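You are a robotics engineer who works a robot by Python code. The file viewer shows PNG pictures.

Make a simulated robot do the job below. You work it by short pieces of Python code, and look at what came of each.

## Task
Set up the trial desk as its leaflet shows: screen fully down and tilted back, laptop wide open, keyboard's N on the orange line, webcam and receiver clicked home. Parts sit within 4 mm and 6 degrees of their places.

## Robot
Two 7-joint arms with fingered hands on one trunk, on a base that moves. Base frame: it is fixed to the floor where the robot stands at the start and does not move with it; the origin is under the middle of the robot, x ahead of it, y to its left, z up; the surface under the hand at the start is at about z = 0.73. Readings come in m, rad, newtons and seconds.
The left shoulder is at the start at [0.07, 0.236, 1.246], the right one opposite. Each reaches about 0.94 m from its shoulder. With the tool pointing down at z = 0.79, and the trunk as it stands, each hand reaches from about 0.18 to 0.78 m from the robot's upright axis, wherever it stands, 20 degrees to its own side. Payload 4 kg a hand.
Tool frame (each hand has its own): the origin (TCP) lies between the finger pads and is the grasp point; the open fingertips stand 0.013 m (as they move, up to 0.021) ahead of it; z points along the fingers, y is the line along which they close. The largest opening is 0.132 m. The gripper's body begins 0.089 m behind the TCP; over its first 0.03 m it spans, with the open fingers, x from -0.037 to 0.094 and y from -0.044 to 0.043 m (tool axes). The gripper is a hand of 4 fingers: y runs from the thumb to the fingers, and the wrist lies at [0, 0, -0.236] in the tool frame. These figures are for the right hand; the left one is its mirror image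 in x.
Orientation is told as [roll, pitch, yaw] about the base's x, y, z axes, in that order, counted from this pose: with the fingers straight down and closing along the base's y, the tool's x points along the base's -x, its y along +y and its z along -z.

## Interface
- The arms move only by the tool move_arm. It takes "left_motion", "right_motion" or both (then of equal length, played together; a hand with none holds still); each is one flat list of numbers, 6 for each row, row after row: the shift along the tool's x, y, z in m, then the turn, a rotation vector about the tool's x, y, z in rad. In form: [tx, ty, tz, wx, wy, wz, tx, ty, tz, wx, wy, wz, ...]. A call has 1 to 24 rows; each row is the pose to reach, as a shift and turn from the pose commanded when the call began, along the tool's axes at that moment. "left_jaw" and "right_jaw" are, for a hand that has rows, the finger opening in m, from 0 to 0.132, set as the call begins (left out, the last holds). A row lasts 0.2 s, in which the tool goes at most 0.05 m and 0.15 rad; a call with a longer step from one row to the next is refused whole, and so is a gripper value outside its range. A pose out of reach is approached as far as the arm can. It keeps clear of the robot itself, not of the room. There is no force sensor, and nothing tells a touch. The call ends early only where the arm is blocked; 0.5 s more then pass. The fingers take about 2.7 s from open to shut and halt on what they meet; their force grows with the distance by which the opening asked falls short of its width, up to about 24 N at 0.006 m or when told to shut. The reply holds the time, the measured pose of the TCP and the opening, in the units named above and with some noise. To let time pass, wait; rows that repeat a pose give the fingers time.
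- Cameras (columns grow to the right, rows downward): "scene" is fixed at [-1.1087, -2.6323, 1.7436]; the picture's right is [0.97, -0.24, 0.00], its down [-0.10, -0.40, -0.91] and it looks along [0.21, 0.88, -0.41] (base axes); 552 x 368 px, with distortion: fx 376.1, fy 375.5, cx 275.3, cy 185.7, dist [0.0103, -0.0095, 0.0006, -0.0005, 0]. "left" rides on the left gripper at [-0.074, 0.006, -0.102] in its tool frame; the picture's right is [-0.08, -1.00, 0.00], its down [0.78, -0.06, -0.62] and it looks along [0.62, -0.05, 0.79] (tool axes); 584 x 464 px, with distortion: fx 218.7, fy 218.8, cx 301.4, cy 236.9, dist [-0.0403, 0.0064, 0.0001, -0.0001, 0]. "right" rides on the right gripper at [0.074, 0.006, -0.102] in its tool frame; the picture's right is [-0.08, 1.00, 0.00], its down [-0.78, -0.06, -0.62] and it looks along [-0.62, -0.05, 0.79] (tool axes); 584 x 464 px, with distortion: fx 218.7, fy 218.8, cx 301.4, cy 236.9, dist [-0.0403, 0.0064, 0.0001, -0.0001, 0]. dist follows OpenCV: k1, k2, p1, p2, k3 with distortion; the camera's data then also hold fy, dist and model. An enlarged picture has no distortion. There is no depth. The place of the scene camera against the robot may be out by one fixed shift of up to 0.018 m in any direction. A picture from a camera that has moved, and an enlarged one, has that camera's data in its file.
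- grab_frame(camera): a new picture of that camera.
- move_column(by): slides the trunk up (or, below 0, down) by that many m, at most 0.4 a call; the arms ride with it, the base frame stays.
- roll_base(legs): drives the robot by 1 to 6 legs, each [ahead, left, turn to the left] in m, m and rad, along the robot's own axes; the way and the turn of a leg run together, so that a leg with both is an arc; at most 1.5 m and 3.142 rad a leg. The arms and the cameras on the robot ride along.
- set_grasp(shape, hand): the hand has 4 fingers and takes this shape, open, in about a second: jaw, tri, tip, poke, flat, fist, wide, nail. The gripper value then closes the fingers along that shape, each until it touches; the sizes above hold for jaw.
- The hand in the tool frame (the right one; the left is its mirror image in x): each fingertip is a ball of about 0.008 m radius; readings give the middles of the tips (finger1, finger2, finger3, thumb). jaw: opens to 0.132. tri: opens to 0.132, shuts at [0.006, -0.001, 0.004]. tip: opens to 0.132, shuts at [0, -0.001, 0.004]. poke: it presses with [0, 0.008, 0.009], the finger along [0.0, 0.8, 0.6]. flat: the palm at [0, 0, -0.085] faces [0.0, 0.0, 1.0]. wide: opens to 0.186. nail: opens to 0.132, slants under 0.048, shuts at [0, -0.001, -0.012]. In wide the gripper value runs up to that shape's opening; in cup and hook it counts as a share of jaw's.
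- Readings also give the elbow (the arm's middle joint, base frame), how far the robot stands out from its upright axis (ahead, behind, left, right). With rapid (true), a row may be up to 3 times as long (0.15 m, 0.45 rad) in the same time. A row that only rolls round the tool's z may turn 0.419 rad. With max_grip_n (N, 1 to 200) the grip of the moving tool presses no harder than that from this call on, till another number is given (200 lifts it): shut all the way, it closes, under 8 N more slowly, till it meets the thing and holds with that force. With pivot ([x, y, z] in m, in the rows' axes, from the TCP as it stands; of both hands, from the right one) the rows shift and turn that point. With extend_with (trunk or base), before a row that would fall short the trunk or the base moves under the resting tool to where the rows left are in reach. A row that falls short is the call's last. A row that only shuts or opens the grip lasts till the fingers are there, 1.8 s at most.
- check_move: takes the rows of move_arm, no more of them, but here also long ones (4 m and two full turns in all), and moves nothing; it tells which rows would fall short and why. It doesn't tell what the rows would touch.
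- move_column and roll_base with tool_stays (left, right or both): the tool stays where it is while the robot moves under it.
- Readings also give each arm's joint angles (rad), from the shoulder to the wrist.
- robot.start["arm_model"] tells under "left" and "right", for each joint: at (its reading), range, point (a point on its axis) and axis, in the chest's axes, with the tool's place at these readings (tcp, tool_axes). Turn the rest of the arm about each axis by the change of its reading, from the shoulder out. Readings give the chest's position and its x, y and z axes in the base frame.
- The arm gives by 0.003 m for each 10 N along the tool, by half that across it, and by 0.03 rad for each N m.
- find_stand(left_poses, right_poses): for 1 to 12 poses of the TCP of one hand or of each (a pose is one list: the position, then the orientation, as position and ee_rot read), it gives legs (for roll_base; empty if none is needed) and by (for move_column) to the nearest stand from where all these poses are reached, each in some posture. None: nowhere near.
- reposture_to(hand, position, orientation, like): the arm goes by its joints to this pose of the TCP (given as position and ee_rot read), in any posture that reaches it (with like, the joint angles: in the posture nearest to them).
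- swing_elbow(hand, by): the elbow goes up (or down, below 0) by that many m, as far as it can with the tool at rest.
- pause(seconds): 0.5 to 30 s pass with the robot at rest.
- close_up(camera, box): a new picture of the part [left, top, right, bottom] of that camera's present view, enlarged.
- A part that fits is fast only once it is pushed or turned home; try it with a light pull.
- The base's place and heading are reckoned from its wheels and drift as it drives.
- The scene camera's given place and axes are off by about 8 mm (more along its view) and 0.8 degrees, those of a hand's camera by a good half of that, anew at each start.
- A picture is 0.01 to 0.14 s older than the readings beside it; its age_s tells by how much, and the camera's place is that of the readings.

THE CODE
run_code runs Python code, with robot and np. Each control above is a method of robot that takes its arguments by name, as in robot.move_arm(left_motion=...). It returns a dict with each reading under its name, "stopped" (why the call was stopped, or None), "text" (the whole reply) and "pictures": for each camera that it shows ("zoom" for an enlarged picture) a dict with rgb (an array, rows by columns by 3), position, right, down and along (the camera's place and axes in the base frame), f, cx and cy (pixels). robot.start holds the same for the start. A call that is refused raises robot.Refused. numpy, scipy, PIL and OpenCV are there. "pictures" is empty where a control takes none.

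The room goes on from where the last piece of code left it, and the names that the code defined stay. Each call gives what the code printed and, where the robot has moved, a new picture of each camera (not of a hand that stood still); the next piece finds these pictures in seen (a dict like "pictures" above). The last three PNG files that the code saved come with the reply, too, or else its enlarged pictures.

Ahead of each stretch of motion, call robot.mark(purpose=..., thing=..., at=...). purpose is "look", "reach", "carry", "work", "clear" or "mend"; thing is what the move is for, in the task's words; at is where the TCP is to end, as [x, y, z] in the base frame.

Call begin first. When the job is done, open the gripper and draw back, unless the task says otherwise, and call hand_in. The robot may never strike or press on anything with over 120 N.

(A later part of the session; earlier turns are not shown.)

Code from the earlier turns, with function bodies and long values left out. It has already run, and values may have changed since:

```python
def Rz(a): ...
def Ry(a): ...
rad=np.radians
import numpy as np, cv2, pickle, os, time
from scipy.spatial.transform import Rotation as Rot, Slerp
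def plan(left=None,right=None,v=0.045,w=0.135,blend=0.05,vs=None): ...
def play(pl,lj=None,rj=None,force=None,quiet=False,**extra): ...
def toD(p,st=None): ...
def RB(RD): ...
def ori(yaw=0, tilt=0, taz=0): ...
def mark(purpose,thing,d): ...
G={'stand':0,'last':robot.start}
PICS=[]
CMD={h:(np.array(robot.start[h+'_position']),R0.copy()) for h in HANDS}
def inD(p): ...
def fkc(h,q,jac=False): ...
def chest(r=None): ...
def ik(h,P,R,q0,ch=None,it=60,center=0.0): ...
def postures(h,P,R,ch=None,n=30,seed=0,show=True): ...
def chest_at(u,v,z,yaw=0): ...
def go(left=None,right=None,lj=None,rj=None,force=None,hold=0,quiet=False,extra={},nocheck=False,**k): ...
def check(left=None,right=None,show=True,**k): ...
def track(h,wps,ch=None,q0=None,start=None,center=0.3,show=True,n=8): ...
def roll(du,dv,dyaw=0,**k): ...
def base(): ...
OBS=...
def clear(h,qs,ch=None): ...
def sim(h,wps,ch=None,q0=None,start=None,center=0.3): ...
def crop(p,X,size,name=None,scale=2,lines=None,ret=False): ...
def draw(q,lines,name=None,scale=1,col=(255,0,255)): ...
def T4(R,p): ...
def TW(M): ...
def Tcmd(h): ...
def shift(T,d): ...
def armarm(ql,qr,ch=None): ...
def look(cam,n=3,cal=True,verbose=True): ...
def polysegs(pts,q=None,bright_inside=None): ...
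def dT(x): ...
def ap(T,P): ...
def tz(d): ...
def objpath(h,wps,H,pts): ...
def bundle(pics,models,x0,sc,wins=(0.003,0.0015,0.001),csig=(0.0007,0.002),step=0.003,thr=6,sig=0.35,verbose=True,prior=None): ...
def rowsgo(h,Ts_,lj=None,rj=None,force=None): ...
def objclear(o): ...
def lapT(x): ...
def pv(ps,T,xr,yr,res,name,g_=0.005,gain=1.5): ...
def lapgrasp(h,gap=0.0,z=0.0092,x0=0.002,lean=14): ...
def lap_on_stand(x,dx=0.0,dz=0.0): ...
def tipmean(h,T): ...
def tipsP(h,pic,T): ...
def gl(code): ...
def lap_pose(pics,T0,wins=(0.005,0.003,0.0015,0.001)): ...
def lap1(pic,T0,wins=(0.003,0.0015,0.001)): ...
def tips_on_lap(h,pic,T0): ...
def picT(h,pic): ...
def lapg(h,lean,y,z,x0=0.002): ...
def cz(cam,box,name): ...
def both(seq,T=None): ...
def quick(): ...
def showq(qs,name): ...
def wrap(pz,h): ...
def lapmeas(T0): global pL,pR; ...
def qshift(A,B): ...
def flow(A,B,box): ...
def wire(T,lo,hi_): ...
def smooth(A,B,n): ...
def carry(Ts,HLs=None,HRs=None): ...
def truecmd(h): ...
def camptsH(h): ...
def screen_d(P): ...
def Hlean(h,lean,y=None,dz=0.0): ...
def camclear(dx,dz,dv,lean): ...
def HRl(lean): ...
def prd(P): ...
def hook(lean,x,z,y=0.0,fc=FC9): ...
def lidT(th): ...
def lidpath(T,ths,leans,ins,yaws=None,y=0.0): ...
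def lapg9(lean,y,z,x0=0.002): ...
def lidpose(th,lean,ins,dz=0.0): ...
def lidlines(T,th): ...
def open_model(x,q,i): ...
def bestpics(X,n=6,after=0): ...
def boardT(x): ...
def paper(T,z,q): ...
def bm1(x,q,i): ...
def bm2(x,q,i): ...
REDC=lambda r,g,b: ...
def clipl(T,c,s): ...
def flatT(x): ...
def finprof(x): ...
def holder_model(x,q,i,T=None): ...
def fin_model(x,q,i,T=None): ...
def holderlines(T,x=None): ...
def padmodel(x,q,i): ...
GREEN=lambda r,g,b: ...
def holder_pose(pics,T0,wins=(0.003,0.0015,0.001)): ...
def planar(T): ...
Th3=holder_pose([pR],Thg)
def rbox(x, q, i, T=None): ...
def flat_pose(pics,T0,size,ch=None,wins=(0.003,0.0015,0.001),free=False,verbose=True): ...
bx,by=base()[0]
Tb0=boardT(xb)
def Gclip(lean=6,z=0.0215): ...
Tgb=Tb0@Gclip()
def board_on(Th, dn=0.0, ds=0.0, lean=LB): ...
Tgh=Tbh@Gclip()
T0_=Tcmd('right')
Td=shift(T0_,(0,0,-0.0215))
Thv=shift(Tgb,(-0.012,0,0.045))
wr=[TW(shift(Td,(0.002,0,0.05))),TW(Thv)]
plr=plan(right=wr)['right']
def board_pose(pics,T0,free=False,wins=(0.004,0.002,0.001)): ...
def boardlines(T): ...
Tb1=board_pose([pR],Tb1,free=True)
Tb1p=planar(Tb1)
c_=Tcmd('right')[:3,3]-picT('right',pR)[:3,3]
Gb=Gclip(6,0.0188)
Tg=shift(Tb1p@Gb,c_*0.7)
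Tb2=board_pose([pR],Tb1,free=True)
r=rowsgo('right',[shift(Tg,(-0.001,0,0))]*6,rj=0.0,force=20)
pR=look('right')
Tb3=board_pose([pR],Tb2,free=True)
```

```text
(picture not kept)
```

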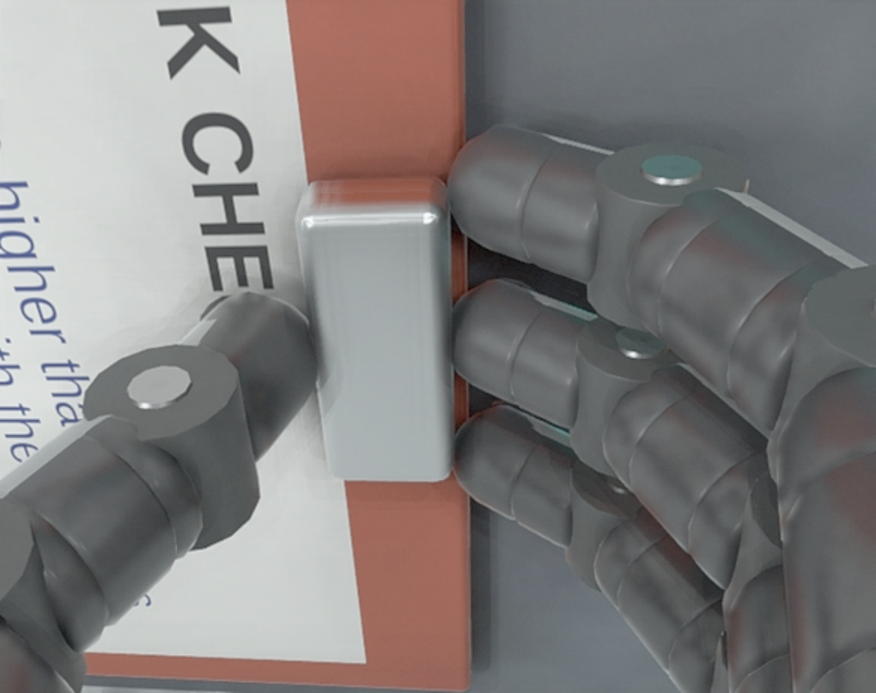

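```python
Hb=np.linalg.inv(Tb3)@shift(Tcmd('right'),(0,0,0.002))
def pivot(T,a,dz=0.0,dv=0.0):
    e=np.array([-0.0625,0,0]); return shift(T@shift(np.eye(4),e)@T4(Ry(-rad(a)),np.zeros(3))@shift(np.eye(4),-e),(0,dv,dz))
Tb3p=planar(Tb3)
Ts=[pivot(Tb3p,0.5),pivot(Tb3p,2,0.0005),pivot(Tb3p,5,0.002,0.002),pivot(Tb3p,9,0.005,0.006),pivot(Tb3p,13,0.009,0.012)]
mark('carry','board',Tgh[:3,3])
r=rowsgo('right',[T@Hb for T in Ts]); print(r['right_fingertips'])
pR=look('right'); Tb4=board_pose([pR],Ts[-1],free=True); print(np.round(ap(np.linalg.inv(Tb4)@picT('right',pR),np.array(pR['tips'])),4)); print(np.round(np.linalg.inv(Ts[-1])@Tb4,4))
```

```text
right t=487.2 desk=[ 0.7211 -0.378   0.7852] err_mm=[-1.1 -0.6  0.5] err_mrad=[5. 2. 2.] grip=0.0162 j=[ 1.49  0.31 -1.97  0.7  -1.16  0.38  0.47] elbow=[ 0.44 -0.46  1.18]
[[0.023, 0.0141, 0.0054], [0.0, 0.0141, 0.0046], [-0.0227, 0.014, 0.0053], [0.0003, -0.0184, 0.0026]]
pic 174 right n 0 [] e [0. 0. 0. 0. 0. 0.] stand [239.    0.7  10.1] z 0.7309
  board [ 0.7211 -0.4257  0.7539] [ -0.06 -13.06  90.46]
[[ 0.0676  0.0231  0.0145]
 [ 0.0675  0.0001  0.0152]
 [ 0.0671 -0.0226  0.0144]
 [ 0.0354  0.0007  0.0205]]
[[ 1.     -0.0071 -0.0011 -0.002 ]
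 [ 0.0071  1.     -0.0006  0.0021]
 [ 0.0011  0.0006  1.      0.0008]
 [ 0.      0.      0.      1.    ]]
at 487 s; pictures: scene, right, z.png
```

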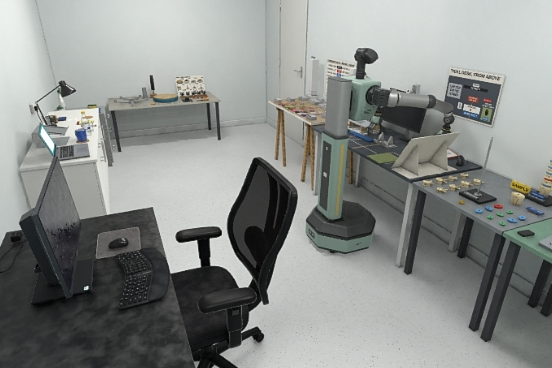

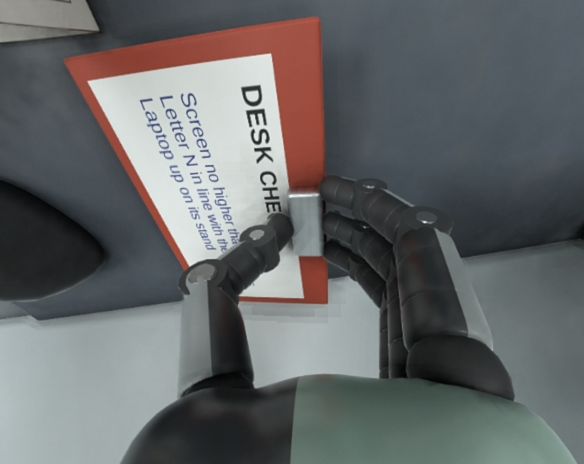

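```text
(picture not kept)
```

```python
Hb=np.linalg.inv(Tb4)@Tcmd('right')
bpts=np.array([(x,y,z) for x in np.linspace(-0.0625,0.0625,6) for y in np.linspace(-0.095,0.095,9) for z in (0,0.008)])
OBS['numpad']=ap(flatT([0.522,-0.367,0]),np.array([(x,y,0.02) for x in np.linspace(-0.05,0.05,6) for y in np.linspace(-0.04,0.04,5)]))
OBS['holder']=np.vstack([np.linspace(l[i],l[i+1],8) for l in holderlines(Th3) for i in range(len(l)-1)])
DV=0.213
Tpre=shift(board_on(Th3,0.0,0.0),(-0.035,-DV,0.04))
def bT(u,v,z,yaw,tilt): return T4(Rz(rad(yaw))@Ry(-rad(tilt)),np.array([u,v,z]))
for name,mid in (('a',[bT(0.70,-0.36,0.79,80,25),bT(0.58,-0.30,0.83,40,45)]),('b',[bT(0.70,-0.36,0.79,70,20),bT(0.58,-0.31,0.83,20,35)]),('c',[bT(0.70,-0.35,0.80,85,30),bT(0.58,-0.28,0.84,50,58)])):
    wr=[TW(T@Hb) for T in mid+[Tpre]]; print(name); o=track('right',wr); clear('right',[x[0] for x in o]); Qs=np.array([x[0] for x in o]); print('   ',Qs.min(0).round(2),Qs.max(0).round(2))
    P=objpath('right',wr,np.linalg.inv(Hb),bpts); print('   ',objclear(P),P[:,:,2].min().round(3),P[:,:,0].max().round(3),len(P), armarm(np.array(G['last']['left_joint angles']),o[-1][0]))
```

```text
a
  worst 0.0000 minmargin 0.14 [ 0.97  0.57 -1.68  2.34 -0.49 -1.81  2.15] elbow [ 0.36 -0.54  1.04] j5 [ 0.32 -0.26  1.04]
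  clearance {'screen': (0.102, 'cam'), 'leaflet': (0.007, 'upper'), 'wall': (0.051, 'box')}
    [ 0.81  0.27 -1.97  0.64 -1.19 -1.81  0.44] [ 1.5   1.   -1.27  2.37 -0.47  0.39  2.15]
    {'screen': 0.059, 'column': 0.254, 'leaflet': 0.006, 'laptop': 0.377, 'numpad': 0.016, 'holder': 0.038} 0.742 0.814 16 (0.071, 'box', 'cam')
b
  worst 0.0226 minmargin 0.00 [ 0.72  0.54 -1.38  2.33 -0.86 -1.84  2.24] elbow [ 0.32 -0.53  0.99] j5 [ 0.33 -0.26  1.04]
  clearance {'screen': (0.073, 'cam'), 'leaflet': (-0.0, 'upper'), 'wall': (0.051, 'box')}
    [ 0.48  0.27 -1.97  0.64 -1.47 -1.84  0.44] [ 1.5   0.83 -0.98  2.34 -0.86  0.39  3.  ]
    {'screen': 0.04, 'column': 0.24, 'leaflet': 0.005, 'laptop': 0.377, 'numpad': 0.02, 'holder': 0.038} 0.742 0.816 17 (0.071, 'box', 'cam')
c
  worst 0.0000 minmargin 0.13 [-0.33 -0.12 -0.87  2.32  1.19 -0.62 -0.82] elbow [ 0.02 -0.31  0.89] j5 [ 0.22 -0.16  1.02]
  clearance {'screen': (0.112, 'hand'), 'leaflet': (-0.022, 'upper'), 'wall': (0.051, 'box'), 'desk': (0.093, 'upper')}
    [-0.33 -0.12 -1.97  0.64 -1.18 -1.16 -0.82] [ 1.5   1.12 -0.86  2.38  1.26  0.39  1.37]
    {'screen': 0.056, 'column': 0.256, 'leaflet': 0.006, 'laptop': 0.377, 'numpad': 0.02, 'holder': 0.038} 0.742 0.814 17 (0.071, 'box', 'cam')
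at 487 s; pictures: none, as the robot has not moved
```

```python
Tmid=bT(0.525,-0.325,0.865,38,40)
wr=[TW(T@Hb) for T in [bT(0.705,-0.355,0.795,84,24),Tmid]]; o=track('right',wr); clear('right',[x[0] for x in o]); qm=o[-1][0]
P=objpath('right',wr,np.linalg.inv(Hb),bpts); print('   ',objclear(P),objclear(P[3:]),P[:,:,2].min().round(3),P[:,:,0].max().round(3),len(P))
P=np.array([ap(shift(Tmid,(0,d,0)),bpts) for d in np.linspace(0,DV,10)]); print(objclear(P))
ch=chest_at(bx,by+DV,1.22); Tm2=shift(Tmid,(0,DV,0))
Tpre=board_on(Th3,0.012,0.03)
w2=[TW(T@Hb) for T in [shift(board_on(Th3,0.035,0.045),(0,-0.02,0)),Tpre,board_on(Th3)]]
o=track('right',w2,ch,qm,TW(Tm2@Hb)); clear('right',[x[0] for x in o],ch); Qs=np.array([x[0] for x in o]); print('   ',Qs.min(0).round(2),Qs.max(0).round(2))
print(armarm(np.array(G['last']['left_joint angles']),o[-1][0],ch))
sv=CMD['right']; CMD['right']=TW(Tm2@Hb); P=objpath('right',w2[:2],np.linalg.inv(Hb),bpts); CMD['right']=sv; print([objclear(p[None])['holder'] for p in P],objclear(P))
```

```text
worst 0.0000 minmargin 0.28 [ 1.34  1.09 -1.46  2.24 -1.   -0.38  1.91] elbow [ 0.29 -0.67  1.18] j5 [ 0.44 -0.43  1.18]
  clearance {'screen': (0.102, 'hand'), 'wall': (0.051, 'box')}
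    {'screen': 0.078, 'column': 0.295, 'leaflet': 0.007, 'laptop': 0.506, 'numpad': 0.025, 'holder': 0.194} {'screen': 0.078, 'column': 0.295, 'leaflet': 0.075, 'laptop': 0.506, 'numpad': 0.025, 'holder': 0.194} 0.743 0.814 11
{'screen': 0.028, 'column': 0.191, 'leaflet': 0.087, 'laptop': 0.299, 'numpad': 0.074, 'holder': 0.067}
  worst 0.0225 minmargin 0.00 [ 1.13  0.53 -1.87  2.19 -0.45 -1.66  2.28] elbow [ 0.39 -0.32  1.08] j5 [ 0.35 -0.04  1.01]
  clearance {'holder': (0.109, 'cam')}
    [ 0.59  0.53 -1.87  2.19 -1.47 -1.75  1.9 ] [ 1.34  1.09 -1.08  2.4  -0.45 -0.37  3.  ]
(0.077, 'box', 'cam')
[0.064, 0.056, 0.047, 0.039, 0.036, 0.032, 0.03, 0.02, 0.012] {'screen': 0.031, 'column': 0.191, 'leaflet': 0.277, 'laptop': 0.163, 'numpad': 0.137, 'holder': 0.012}
at 487 s; pictures: none, as the robot has not moved
```

```python
def fkT(h,q,ch=None):
    c_,A=ch or chest(); P,Rt,pts=fkc(h,q); return T4(RB(np.eye(3)).T@(A@Rt),toD(A@P+c_))
def jblend(h,q0,q1,TA,TB,ch=None,n=10,bump=(0,0,0)):
    F0,F1=fkT(h,q0,ch),fkT(h,q1,ch); out=[]
    e0=TA[:3,3]-F0[:3,3]; e1=TB[:3,3]-F1[:3,3]; r0=Rot.from_matrix(TA[:3,:3]@F0[:3,:3].T).as_rotvec(); r1=Rot.from_matrix(TB[:3,:3]@F1[:3,:3].T).as_rotvec()
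    for t in np.arange(1,n+1)/n:
        F=fkT(h,q0+(q1-q0)*t,ch); out.append(T4(Rot.from_rotvec(r0*(1-t)+r1*t).as_matrix()@F[:3,:3],F[:3,3]+e0*(1-t)+e1*t+np.array(bump)*np.sin(np.pi*t)))
    return out
print(np.round(fkT('right',qm)-Tmid@Hb,3))
Tpre=board_on(Th3,0.014,0.03)
qp,e,pts,mg=ik('right',*TW(Tpre@Hb),np.array([1.13,0.53,-1.87,2.19,-0.45,-1.66,2.28]),ch,center=0.1); print(qp,e,mg)
Ts=jblend('right',qm,qp,Tm2@Hb,Tpre@Hb,ch,8)
for T in Ts:
    B=T@np.linalg.inv(Hb); print(np.round(B[:3,3],3),np.round(np.degrees(Rot.from_matrix(B[:3,:3]).as_euler('xyz')),0),objclear(ap(B,bpts)[None]))
o=track('right',[TW(T) for T in Ts],ch,qm,TW(Tm2@Hb)); Qs=np.array([x[0] for x in o]); print('   ',Qs.min(0).round(2),Qs.max(0).round(2))
```

```text
[[ 0. -0.  0. -0.]
 [-0. -0. -0.  0.]
 [ 0.  0. -0. -0.]
 [ 0.  0.  0.  0.]]
[ 1.0382  0.5798 -1.7075  2.2604 -0.4208 -1.6941  2.107 ] 3.973503439963731e-05 0.2528367495621686
[ 0.54  -0.087  0.854] [ -3. -44.  37.] {'screen': 0.018, 'column': 0.17, 'leaflet': 0.293, 'laptop': 0.27, 'numpad': 0.149, 'holder': 0.04}
[ 0.55  -0.063  0.846] [ -5. -48.  35.] {'screen': 0.015, 'column': 0.156, 'leaflet': 0.313, 'laptop': 0.245, 'numpad': 0.167, 'holder': 0.012}
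[ 0.556 -0.042  0.839] [ -6. -51.  32.] {'screen': 0.017, 'column': 0.147, 'leaflet': 0.333, 'laptop': 0.222, 'numpad': 0.185, 'holder': 0.001}
[ 0.557 -0.023  0.834] [ -7. -55.  27.] {'screen': 0.023, 'column': 0.146, 'leaflet': 0.351, 'laptop': 0.203, 'numpad': 0.203, 'holder': 0.002}
[ 0.554 -0.007  0.831] [ -6. -58.  22.] {'screen': 0.035, 'column': 0.153, 'leaflet': 0.367, 'laptop': 0.189, 'numpad': 0.219, 'holder': 0.004}
[0.546 0.005 0.828] [ -5. -61.  16.] {'screen': 0.052, 'column': 0.165, 'leaflet': 0.381, 'laptop': 0.178, 'numpad': 0.232, 'holder': 0.005}
[0.533 0.013 0.826] [ -3. -63.   8.] {'screen': 0.073, 'column': 0.183, 'leaflet': 0.391, 'laptop': 0.169, 'numpad': 0.243, 'holder': 0.006}
[0.517 0.018 0.824] [ -0. -64.   0.] {'screen': 0.1, 'column': 0.204, 'leaflet': 0.399, 'laptop': 0.163, 'numpad': 0.25, 'holder': 0.014}
  worst 0.0000 minmargin 0.25 [ 1.05  0.58 -1.73  2.26 -0.39 -1.69  2.09] elbow [ 0.37 -0.33  1.06] j5 [ 0.35 -0.05  1.03]
    [ 0.62  0.58 -1.91  2.23 -1.01 -1.69  1.3 ] [ 1.34  1.09 -1.02  2.27  0.21 -0.37  2.09]
at 487 s; pictures: none, as the robot has not moved
```

```python
Ts=jblend('right',qm,qp,Tm2@Hb,Tpre@Hb,ch,8,(-0.055,0,0.015))
print([(objclear(ap(T@np.linalg.inv(Hb),bpts)[None])['holder'],objclear(ap(T@np.linalg.inv(Hb),bpts)[None])['screen']) for T in Ts])
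o=track('right',[TW(T) for T in Ts],ch,qm,TW(Tm2@Hb)); Qs=np.array([x[0] for x in o]); print('   ',Qs.min(0).round(2),Qs.max(0).round(2))
Tmid=bT(0.515,-0.325,0.865,38,40)
wr=[TW(T@Hb) for T in [bT(0.705,-0.355,0.797,84,24),Tmid]]
r=go(right=wr,v=0.035,w=0.11); print(r['stopped'],r['right_fingertips'])
pR=look('right'); Tb5=board_pose([pR],Tmid,free=True); print(np.round(ap(np.linalg.inv(Tb5)@picT('right',pR),np.array(pR['tips'])),4))
```

```text
[(0.054, 0.04), (0.047, 0.054), (0.04, 0.068), (0.035, 0.079), (0.028, 0.087), (0.024, 0.091), (0.018, 0.095), (0.014, 0.1)]
  worst 0.0000 minmargin 0.10 [ 1.02  0.58 -1.68  2.26 -0.47 -1.7   2.13] elbow [ 0.36 -0.33  1.06] j5 [ 0.35 -0.05  1.03]
    [ 0.51  0.58 -1.68  2.23 -1.35 -1.7   1.76] [ 1.34  1.09 -0.88  2.41 -0.47 -0.37  2.37]
right t=490.8 desk=[ 0.5386 -0.31    0.9135] err_mm=[ 0.2 -1.4 -0.6] err_mrad=[-0. -1.  2.] grip=0.0160 j=[ 1.37  1.11 -1.49  2.28 -0.99 -0.39  1.92] elbow=[ 0.28 -0.68  1.19]
None [[0.0229, 0.014, 0.0068], [0.0, 0.0141, 0.0046], [-0.0227, 0.014, 0.0053], [0.0003, -0.0184, 0.0026]]
pic 175 right n 5 ['padu1', 'padv0'] e [ 0.1  0.1  0.2 -0.1  0.1 -0. ] stand [238.9   0.8  10.2] z 0.7309
  board [ 0.5148 -0.3268  0.8654] [ -0.79 -38.4   38.44]
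[[ 0.0672  0.023   0.0139]
 [ 0.0672  0.0001  0.0158]
 [ 0.0668 -0.0226  0.0149]
 [ 0.035   0.0007  0.0204]]
at 491 s; pictures: scene, right, z.png
```

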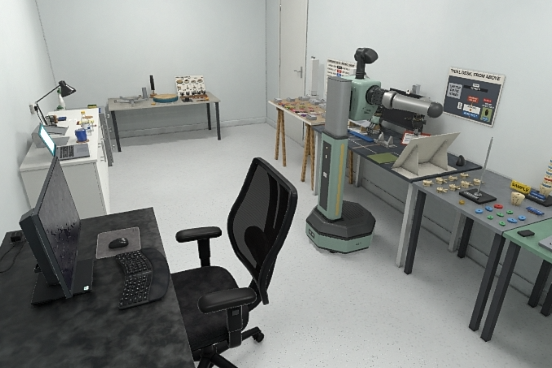

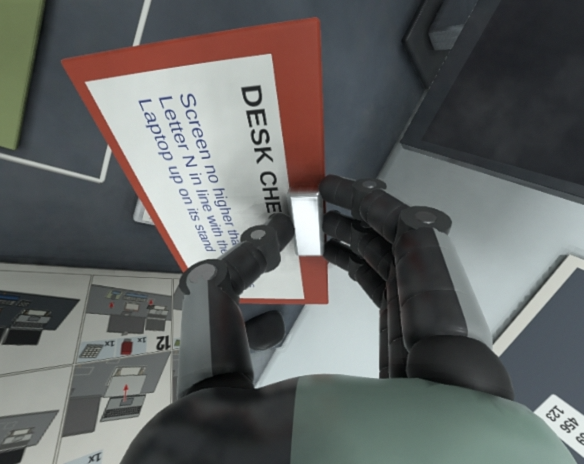

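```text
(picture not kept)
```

```python
r=roll(-0.025,DV); print(r['stopped'])
for h in ('left','right'): CMD[h]=truecmd(h)
pL=look('left'); pR=look('right'); print(base())
Tb5=board_pose([pR],Tcmd('right')@np.linalg.inv(Hb),free=True); Hb=np.linalg.inv(Tb5)@Tcmd('right')
qm=np.array(G['last']['right_joint angles']); Tpre=board_on(Th3,0.014,0.03)
qp,e,pts,mg=ik('right',*TW(Tpre@Hb),qp,None,center=0.1); print(qp,e,mg)
Ts=jblend('right',qm,qp,Tcmd('right'),Tpre@Hb,None,8,(-0.04,0,0.015))
print([(objclear(ap(T@np.linalg.inv(Hb),bpts)[None])['holder'],objclear(ap(T@np.linalg.inv(Hb),bpts)[None])['screen']) for T in Ts])
wr=[TW(T) for T in Ts]; o=track('right',wr); Qs=np.array([x[0] for x in o]); print('   ',Qs.min(0).round(2),Qs.max(0).round(2)); print(min(armarm(np.array(G['last']['left_joint angles']),x[0]) for x in o))
check(right=wr)
```

```text
left t=492.9 desk=[0.3938 0.2394 0.8239] err_mm=[0. 0. 0.] err_mrad=[0. 0. 0.] grip=0.0841 j=[ 1.72  0.68 -2.08  2.24 -1.18 -0.15 -0.03] elbow=[0.36 0.5  1.25]
right t=492.9 desk=[ 0.5142 -0.0993  0.9137] err_mm=[0. 0. 0.] err_mrad=[0. 0. 0.] grip=0.0160 j=[ 1.36  1.11 -1.49  2.28 -0.99 -0.39  1.92] elbow=[ 0.26 -0.47  1.19]
base [0.0119 0.0638 0.    ] 0.17974734477627635
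None
pic 176 left n 54 ['holdu0', 'holdv1', 'kb', 'numu0', 'numv0', 'numv1', 'orange', 'padu1', 'padv1', 'standu0', 'standv0'] e [-0.8 -0.2 -0.   0.  -0.   0.2] stand [242.4  -0.4  10.6] z 0.7309
pic 177 right n 15 ['holdu0', 'padu1', 'padv0', 'padv1'] e [ 0.3  0.5  0.2 -0.7 -0.7 -0.6] stand [243.2   0.5  11.3] z 0.7310
(array([0.0123, 0.0626]), np.float64(-0.06811716155414638))
  board [ 0.4903 -0.1194  0.866 ] [ -0.59 -38.37  38.21]
[ 1.1246  0.5462 -1.7771  2.1993 -0.4322 -1.6456  2.1807] 4.3933544481654995e-05 0.3139321347806763
[(0.074, 0.065), (0.061, 0.071), (0.052, 0.078), (0.043, 0.083), (0.034, 0.087), (0.024, 0.091), (0.019, 0.094), (0.014, 0.1)]
  worst 0.0000 minmargin 0.15 [ 1.15  0.54 -1.81  2.2  -0.37 -1.64  2.15] elbow [ 0.36 -0.33  1.09] j5 [ 0.34 -0.05  1.03]
    [ 0.6   0.54 -1.81  2.2  -1.09 -1.64  1.64] [ 1.35  1.11 -0.98  2.36 -0.27 -0.38  2.17]
(0.073, 'box', 'cam')
check(8 rows): ['every row is in reach']
at 493 s; pictures: scene, right, left, z.png
```

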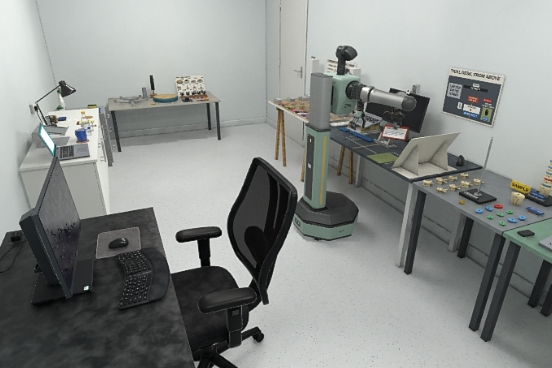

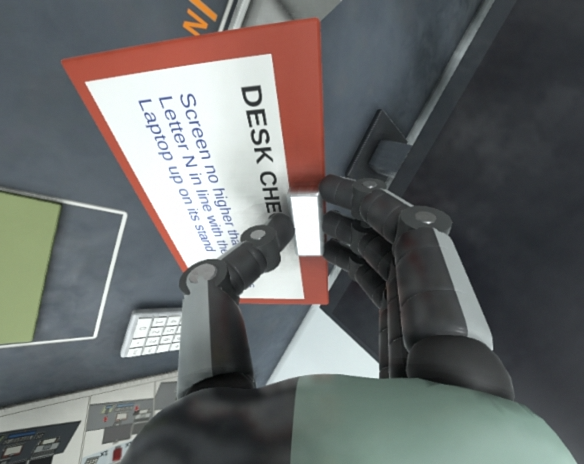

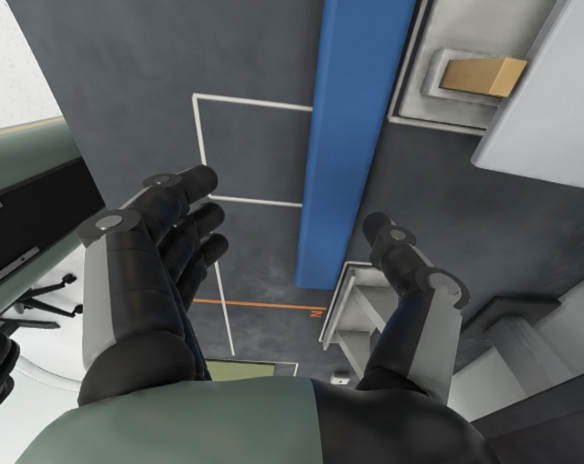

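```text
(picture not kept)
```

```python
r=go(right=wr,v=0.03,w=0.11); print(r['stopped'])
pL=look('left'); pR=look('right')
Tb6=board_pose([pR,pL],Tpre,free=True); Th4=holder_pose([pL],Th3)
print(np.round(np.linalg.inv(board_on(Th4))@Tb6,4))
draw(inD(pR),boardlines(Tb6)+holderlines(Th4),'a.png'); crop(pL,(0.515,0.02,0.79),0.25,'b.png',900,lines=boardlines(Tb6)+holderlines(Th4));
```

```text
right t=495.4 desk=[0.52   0.0159 0.8787] err_mm=[-1.1 -0.1 -1.2] err_mrad=[0. 2. 2.] grip=0.0152 j=[ 0.77  0.48 -1.31  2.16 -1.19 -1.73  2.53] elbow=[ 0.31 -0.31  1.  ]
None
pic 178 left n 54 ['holdu0', 'holdv1', 'kb', 'numu0', 'numv0', 'numv1', 'orange', 'padu1', 'padv1', 'standu0', 'standv0'] e [-0.8 -0.3  0.5  0.4  0.6  0.2] stand [243.1   0.2  10.9] z 0.7310
pic 179 right n 14 ['holdu0', 'holdv1', 'orange', 'padv1'] e [-0.8  0.6  0.4 -0.9 -0.7  0.5] stand [243.1   0.5  11.2] z 0.7310
  board [0.5154 0.0175 0.8225] [ -0.44 -64.26   0.52]
  holder [0.5148 0.0155 0.7311] [-0.24  0.11  0.03]
[[ 0.9999  0.0001  0.0109  0.0276]
 [-0.0001  1.     -0.0018  0.0016]
 [-0.0109  0.0018  0.9999  0.0137]
 [ 0.      0.      0.      1.    ]]
at 495 s; pictures: scene, right, z.png, a.png, b.png
```

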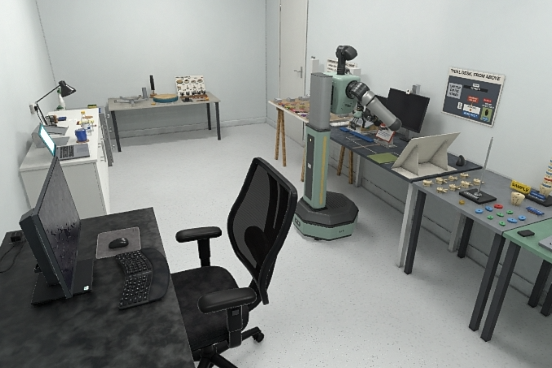

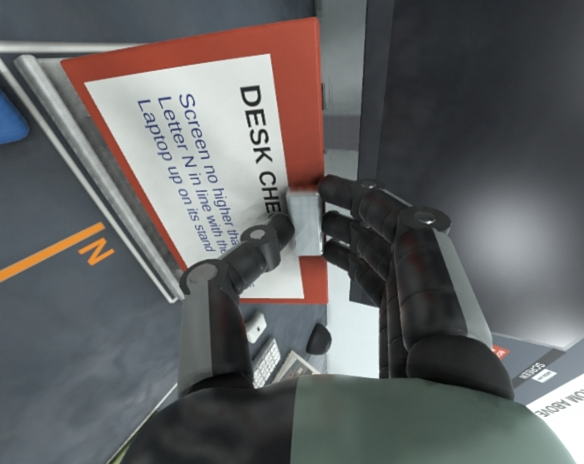

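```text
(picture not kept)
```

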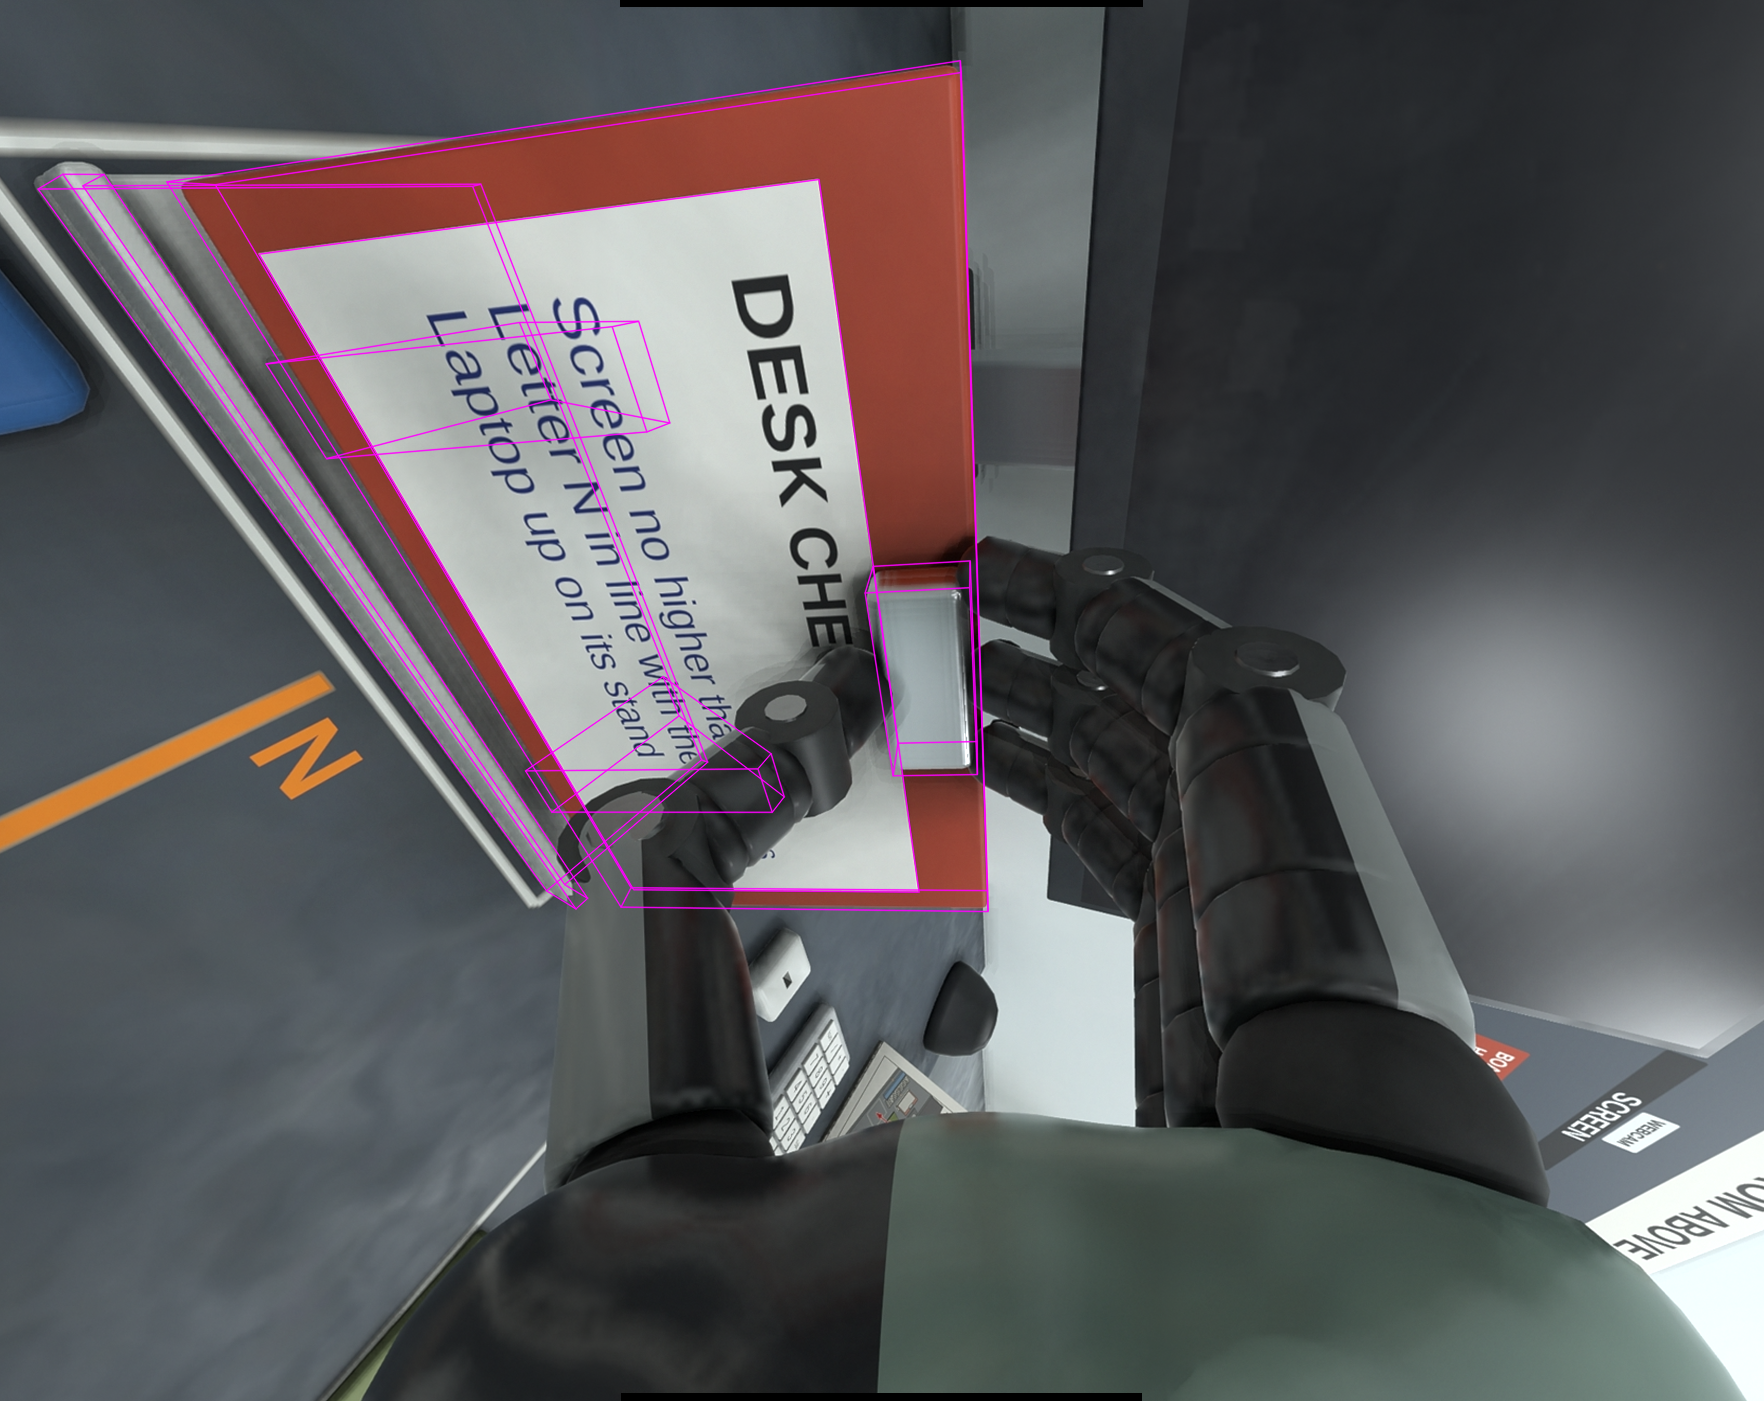

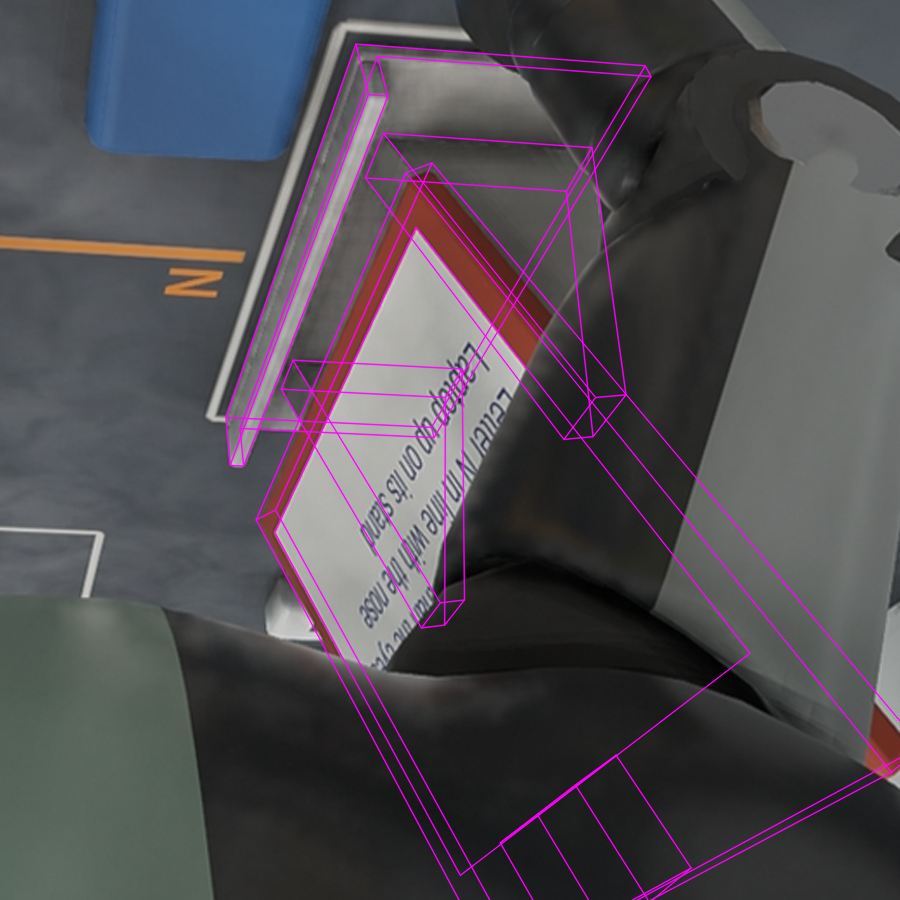

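```python
Tb6=board_pose([pR],Tb6,free=True)
Hb=np.linalg.inv(Tb6)@Tcmd('right'); Th3=planar(Th3)
Ts=[board_on(Th3,dn,ds)@Hb for dn,ds in ((0.009,0.027),(0.004,0.020),(0.002,0.011),(0.0014,0.004),(0.0012,0.001))]
r=rowsgo('right',Ts)
pR=look('right'); Tb7=board_pose([pR],board_on(Th3,0.001,0.001),free=True); print(np.round(np.linalg.inv(board_on(Th3))@Tb7,4))
draw(inD(pR),boardlines(Tb7)+holderlines(Th3),'a.png');
```

```text
board [0.5154 0.0176 0.8223] [ -0.46 -64.24   0.53]
right t=496.8 desk=[0.5198 0.0158 0.8501] err_mm=[-0.3  0.4 -0.1] err_mrad=[3. 0. 1.] grip=0.0152 j=[ 0.96  0.47 -1.6   2.11 -1.1  -1.7   2.7 ] elbow=[ 0.35 -0.3   1.04]
pic 180 right n 14 ['holdu0', 'holdv1', 'orange'] e [ 0.   0.4  0.3 -0.9  0.2  0.8] stand [243.    0.8  11.2] z 0.7310
  board [0.5153 0.0165 0.7938] [ -0.16 -65.2    0.25]
[[ 1.     -0.0024 -0.0034  0.0022]
 [ 0.0023  1.     -0.0024 -0.001 ]
 [ 0.0035  0.0024  1.      0.0015]
 [ 0.      0.      0.      1.    ]]
at 497 s; pictures: scene, right, z.png, a.png
```

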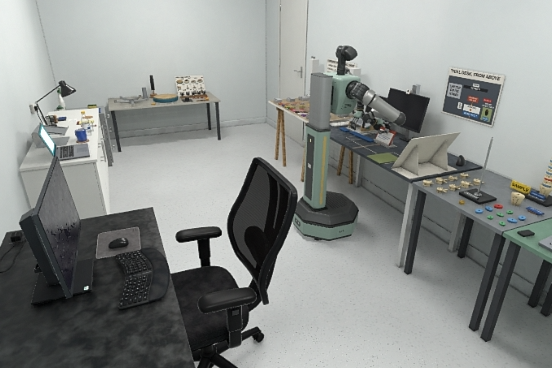

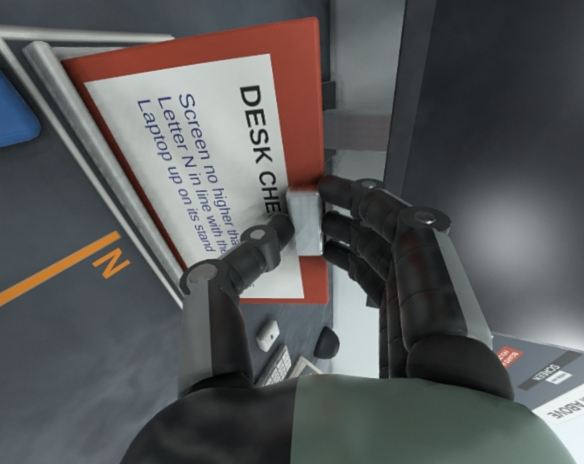

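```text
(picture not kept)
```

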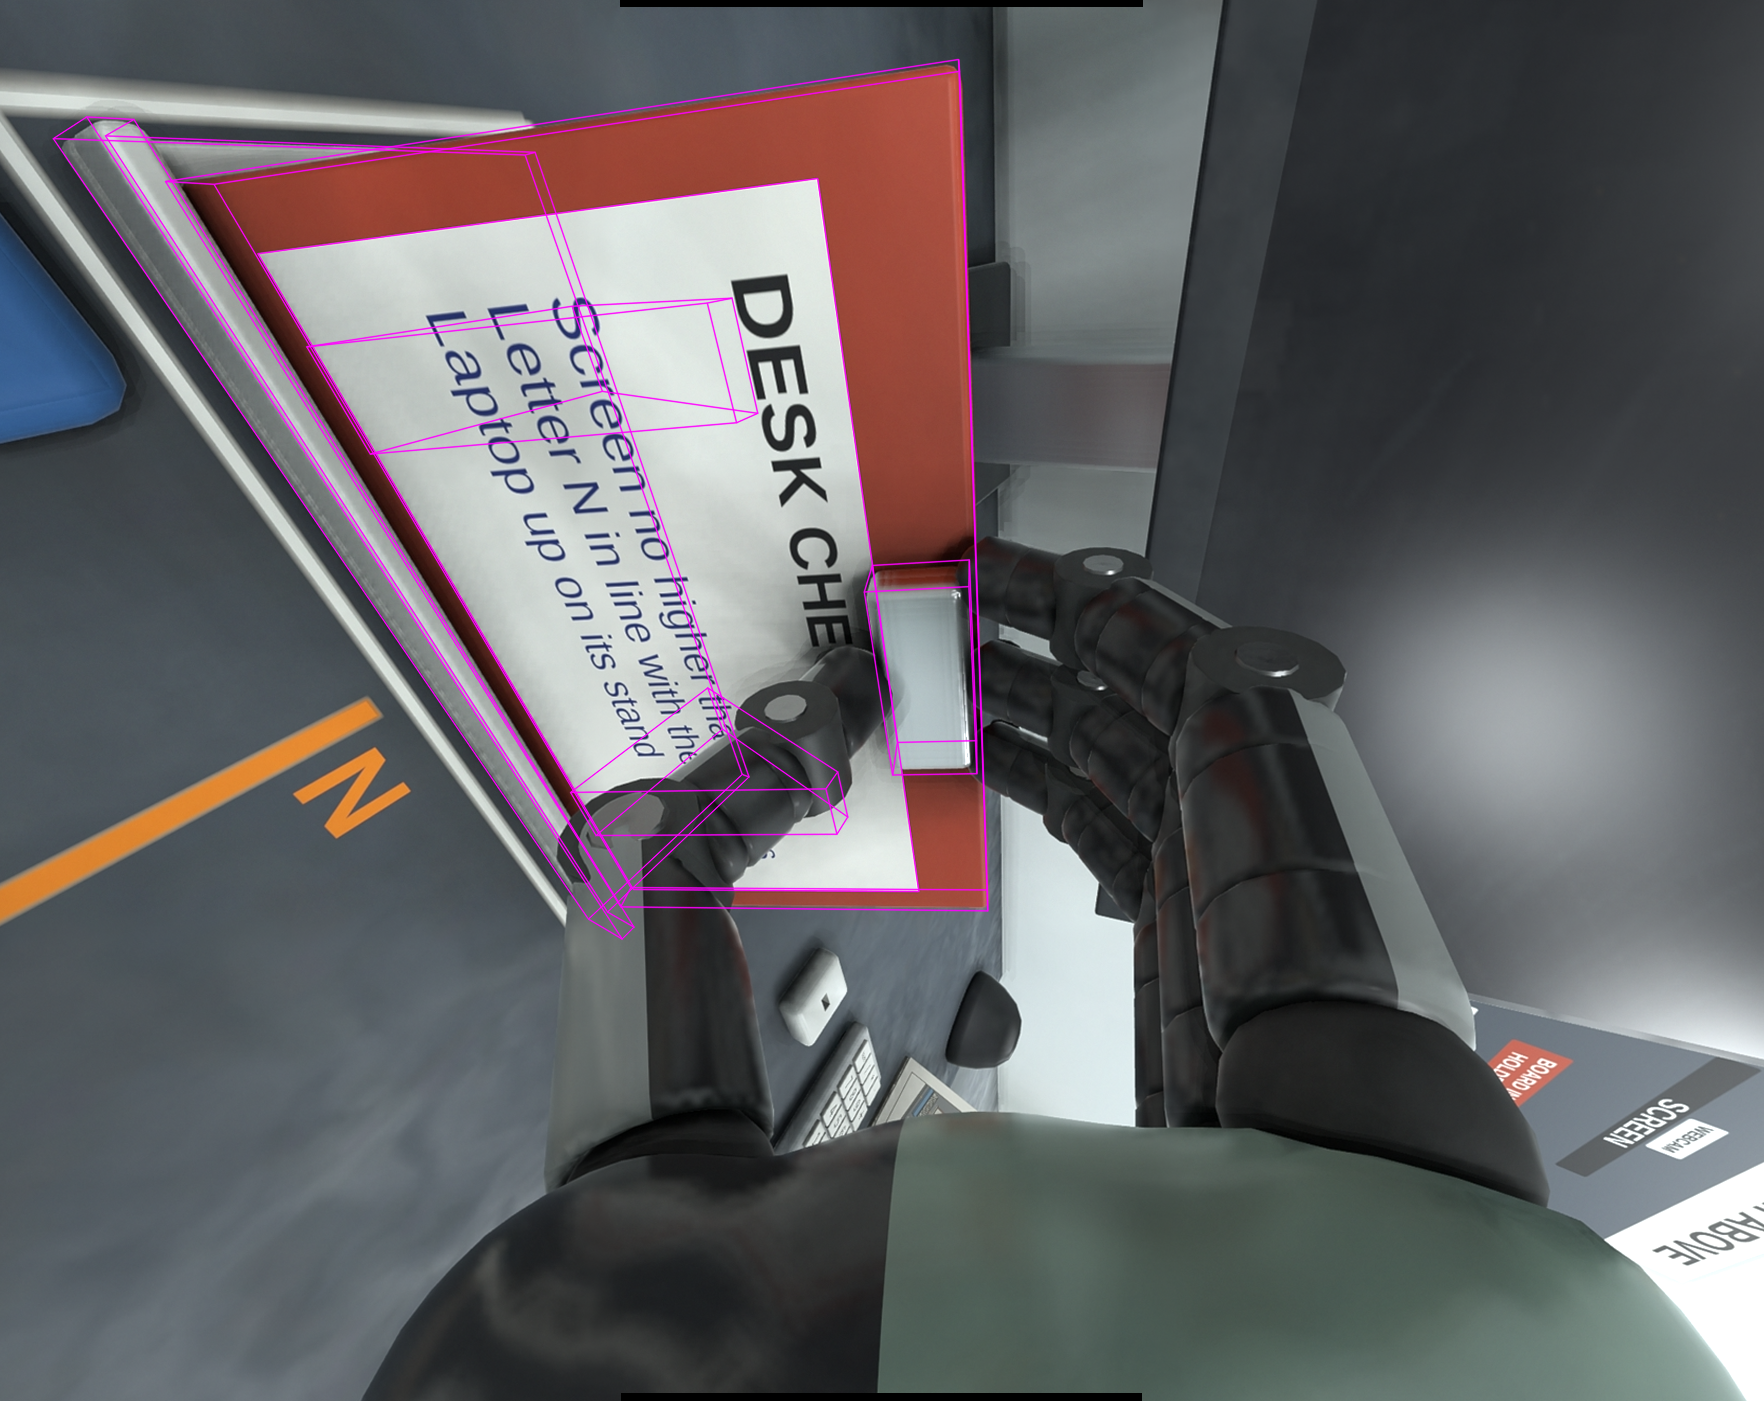

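```python
Hb=np.linalg.inv(Tb7)@Tcmd('right')
Tf=board_on(Th3,0.0008,-0.0008)@shift(np.eye(4),(0,0.0003,0))@Hb
r=rowsgo('right',smooth(Tcmd('right'),Tf,2))
mark('clear','board',tz(Tf,-0.05)[:3,3] if False else (Tf@shift(np.eye(4),(0,0,-0.05)))[:3,3])
back=lambda d:Tf@shift(np.eye(4),(0,0,-d))
r=rowsgo('right',[Tf,Tf],rj=0.04,force=200); print(r['right_fingertips'])
pR=look('right'); Tb8=board_pose([pR],board_on(Th3),free=True); print(np.round(np.linalg.inv(board_on(Th3))@Tb8,4))
Thp=T4(ori(-90,0,0),np.array([0.25,-0.28,0.82])); o=postures('right',*TW(Thp))
BLUEC=lambda r,g,b: 2.0*(b-r)
xr,_=bundle([pL,PICS[162],PICS[163]],[(rbox,BLUEC)],[0.428,0.235,0.0,0.055,0.30,0.018],[0.001,0.001,0.005,0.001,0.001,0.001],wins=(0.006,0.003,0.001))
```

```text
right t=497.4 desk=[0.5202 0.0182 0.849 ] err_mm=[0.7 1.7 1.9] err_mrad=[ 0. -4. -3.] grip=0.0149 j=[ 0.95  0.46 -1.59  2.1  -1.1  -1.71  2.69] elbow=[ 0.34 -0.3   1.03]
right t=499.1 desk=[0.5192 0.017  0.8482] err_mm=[-0.   0.3  1.1] err_mrad=[ 0. -4. -3.] grip=0.0419 j=[ 0.95  0.46 -1.6   2.1  -1.1  -1.71  2.7 ] elbow=[ 0.34 -0.3   1.03]
[[0.024, 0.0274, 0.0048], [0.0005, 0.0277, 0.0051], [-0.0227, 0.0282, 0.0047], [-0.0006, -0.0311, 0.0025]]
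pic 181 right n 13 ['holdu0', 'holdv1', 'orange'] e [-0.5 -0.4  0.   0.9 -0.8 -0.5] stand [243.    0.5  11.4] z 0.7310
  board [0.5149 0.0178 0.7929] [ -0.23 -64.79   0.26]
[[ 1.     -0.0024  0.0036  0.0012]
 [ 0.0024  1.     -0.0012  0.0003]
 [-0.0036  0.0012  1.      0.0015]
 [ 0.      0.      0.      1.    ]]
 x [0.42963, 0.23183, 0.02298, 0.05369, 0.29504, 0.0163]
 sd [0.00057, 0.00109, 0.00131, 0.0003, 0.00199, 0.0011]
 cams [[-0.3, 0.4, 0.6, 0.3, 0.4, -0.3], [0.1, -0.1, -1.2, -2.0, 0.1, 0.3], [0.2, -0.2, 0.1, 0.3, -0.6, -1.0]] n 394 med 0.08
at 499 s; pictures: scene, right, z.png
```

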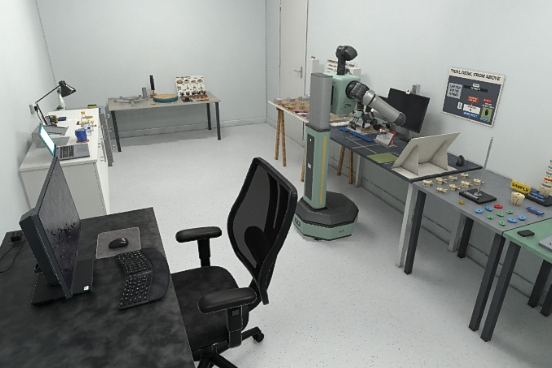

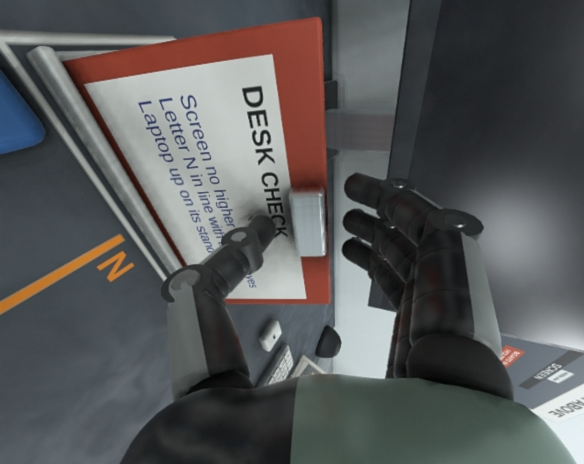

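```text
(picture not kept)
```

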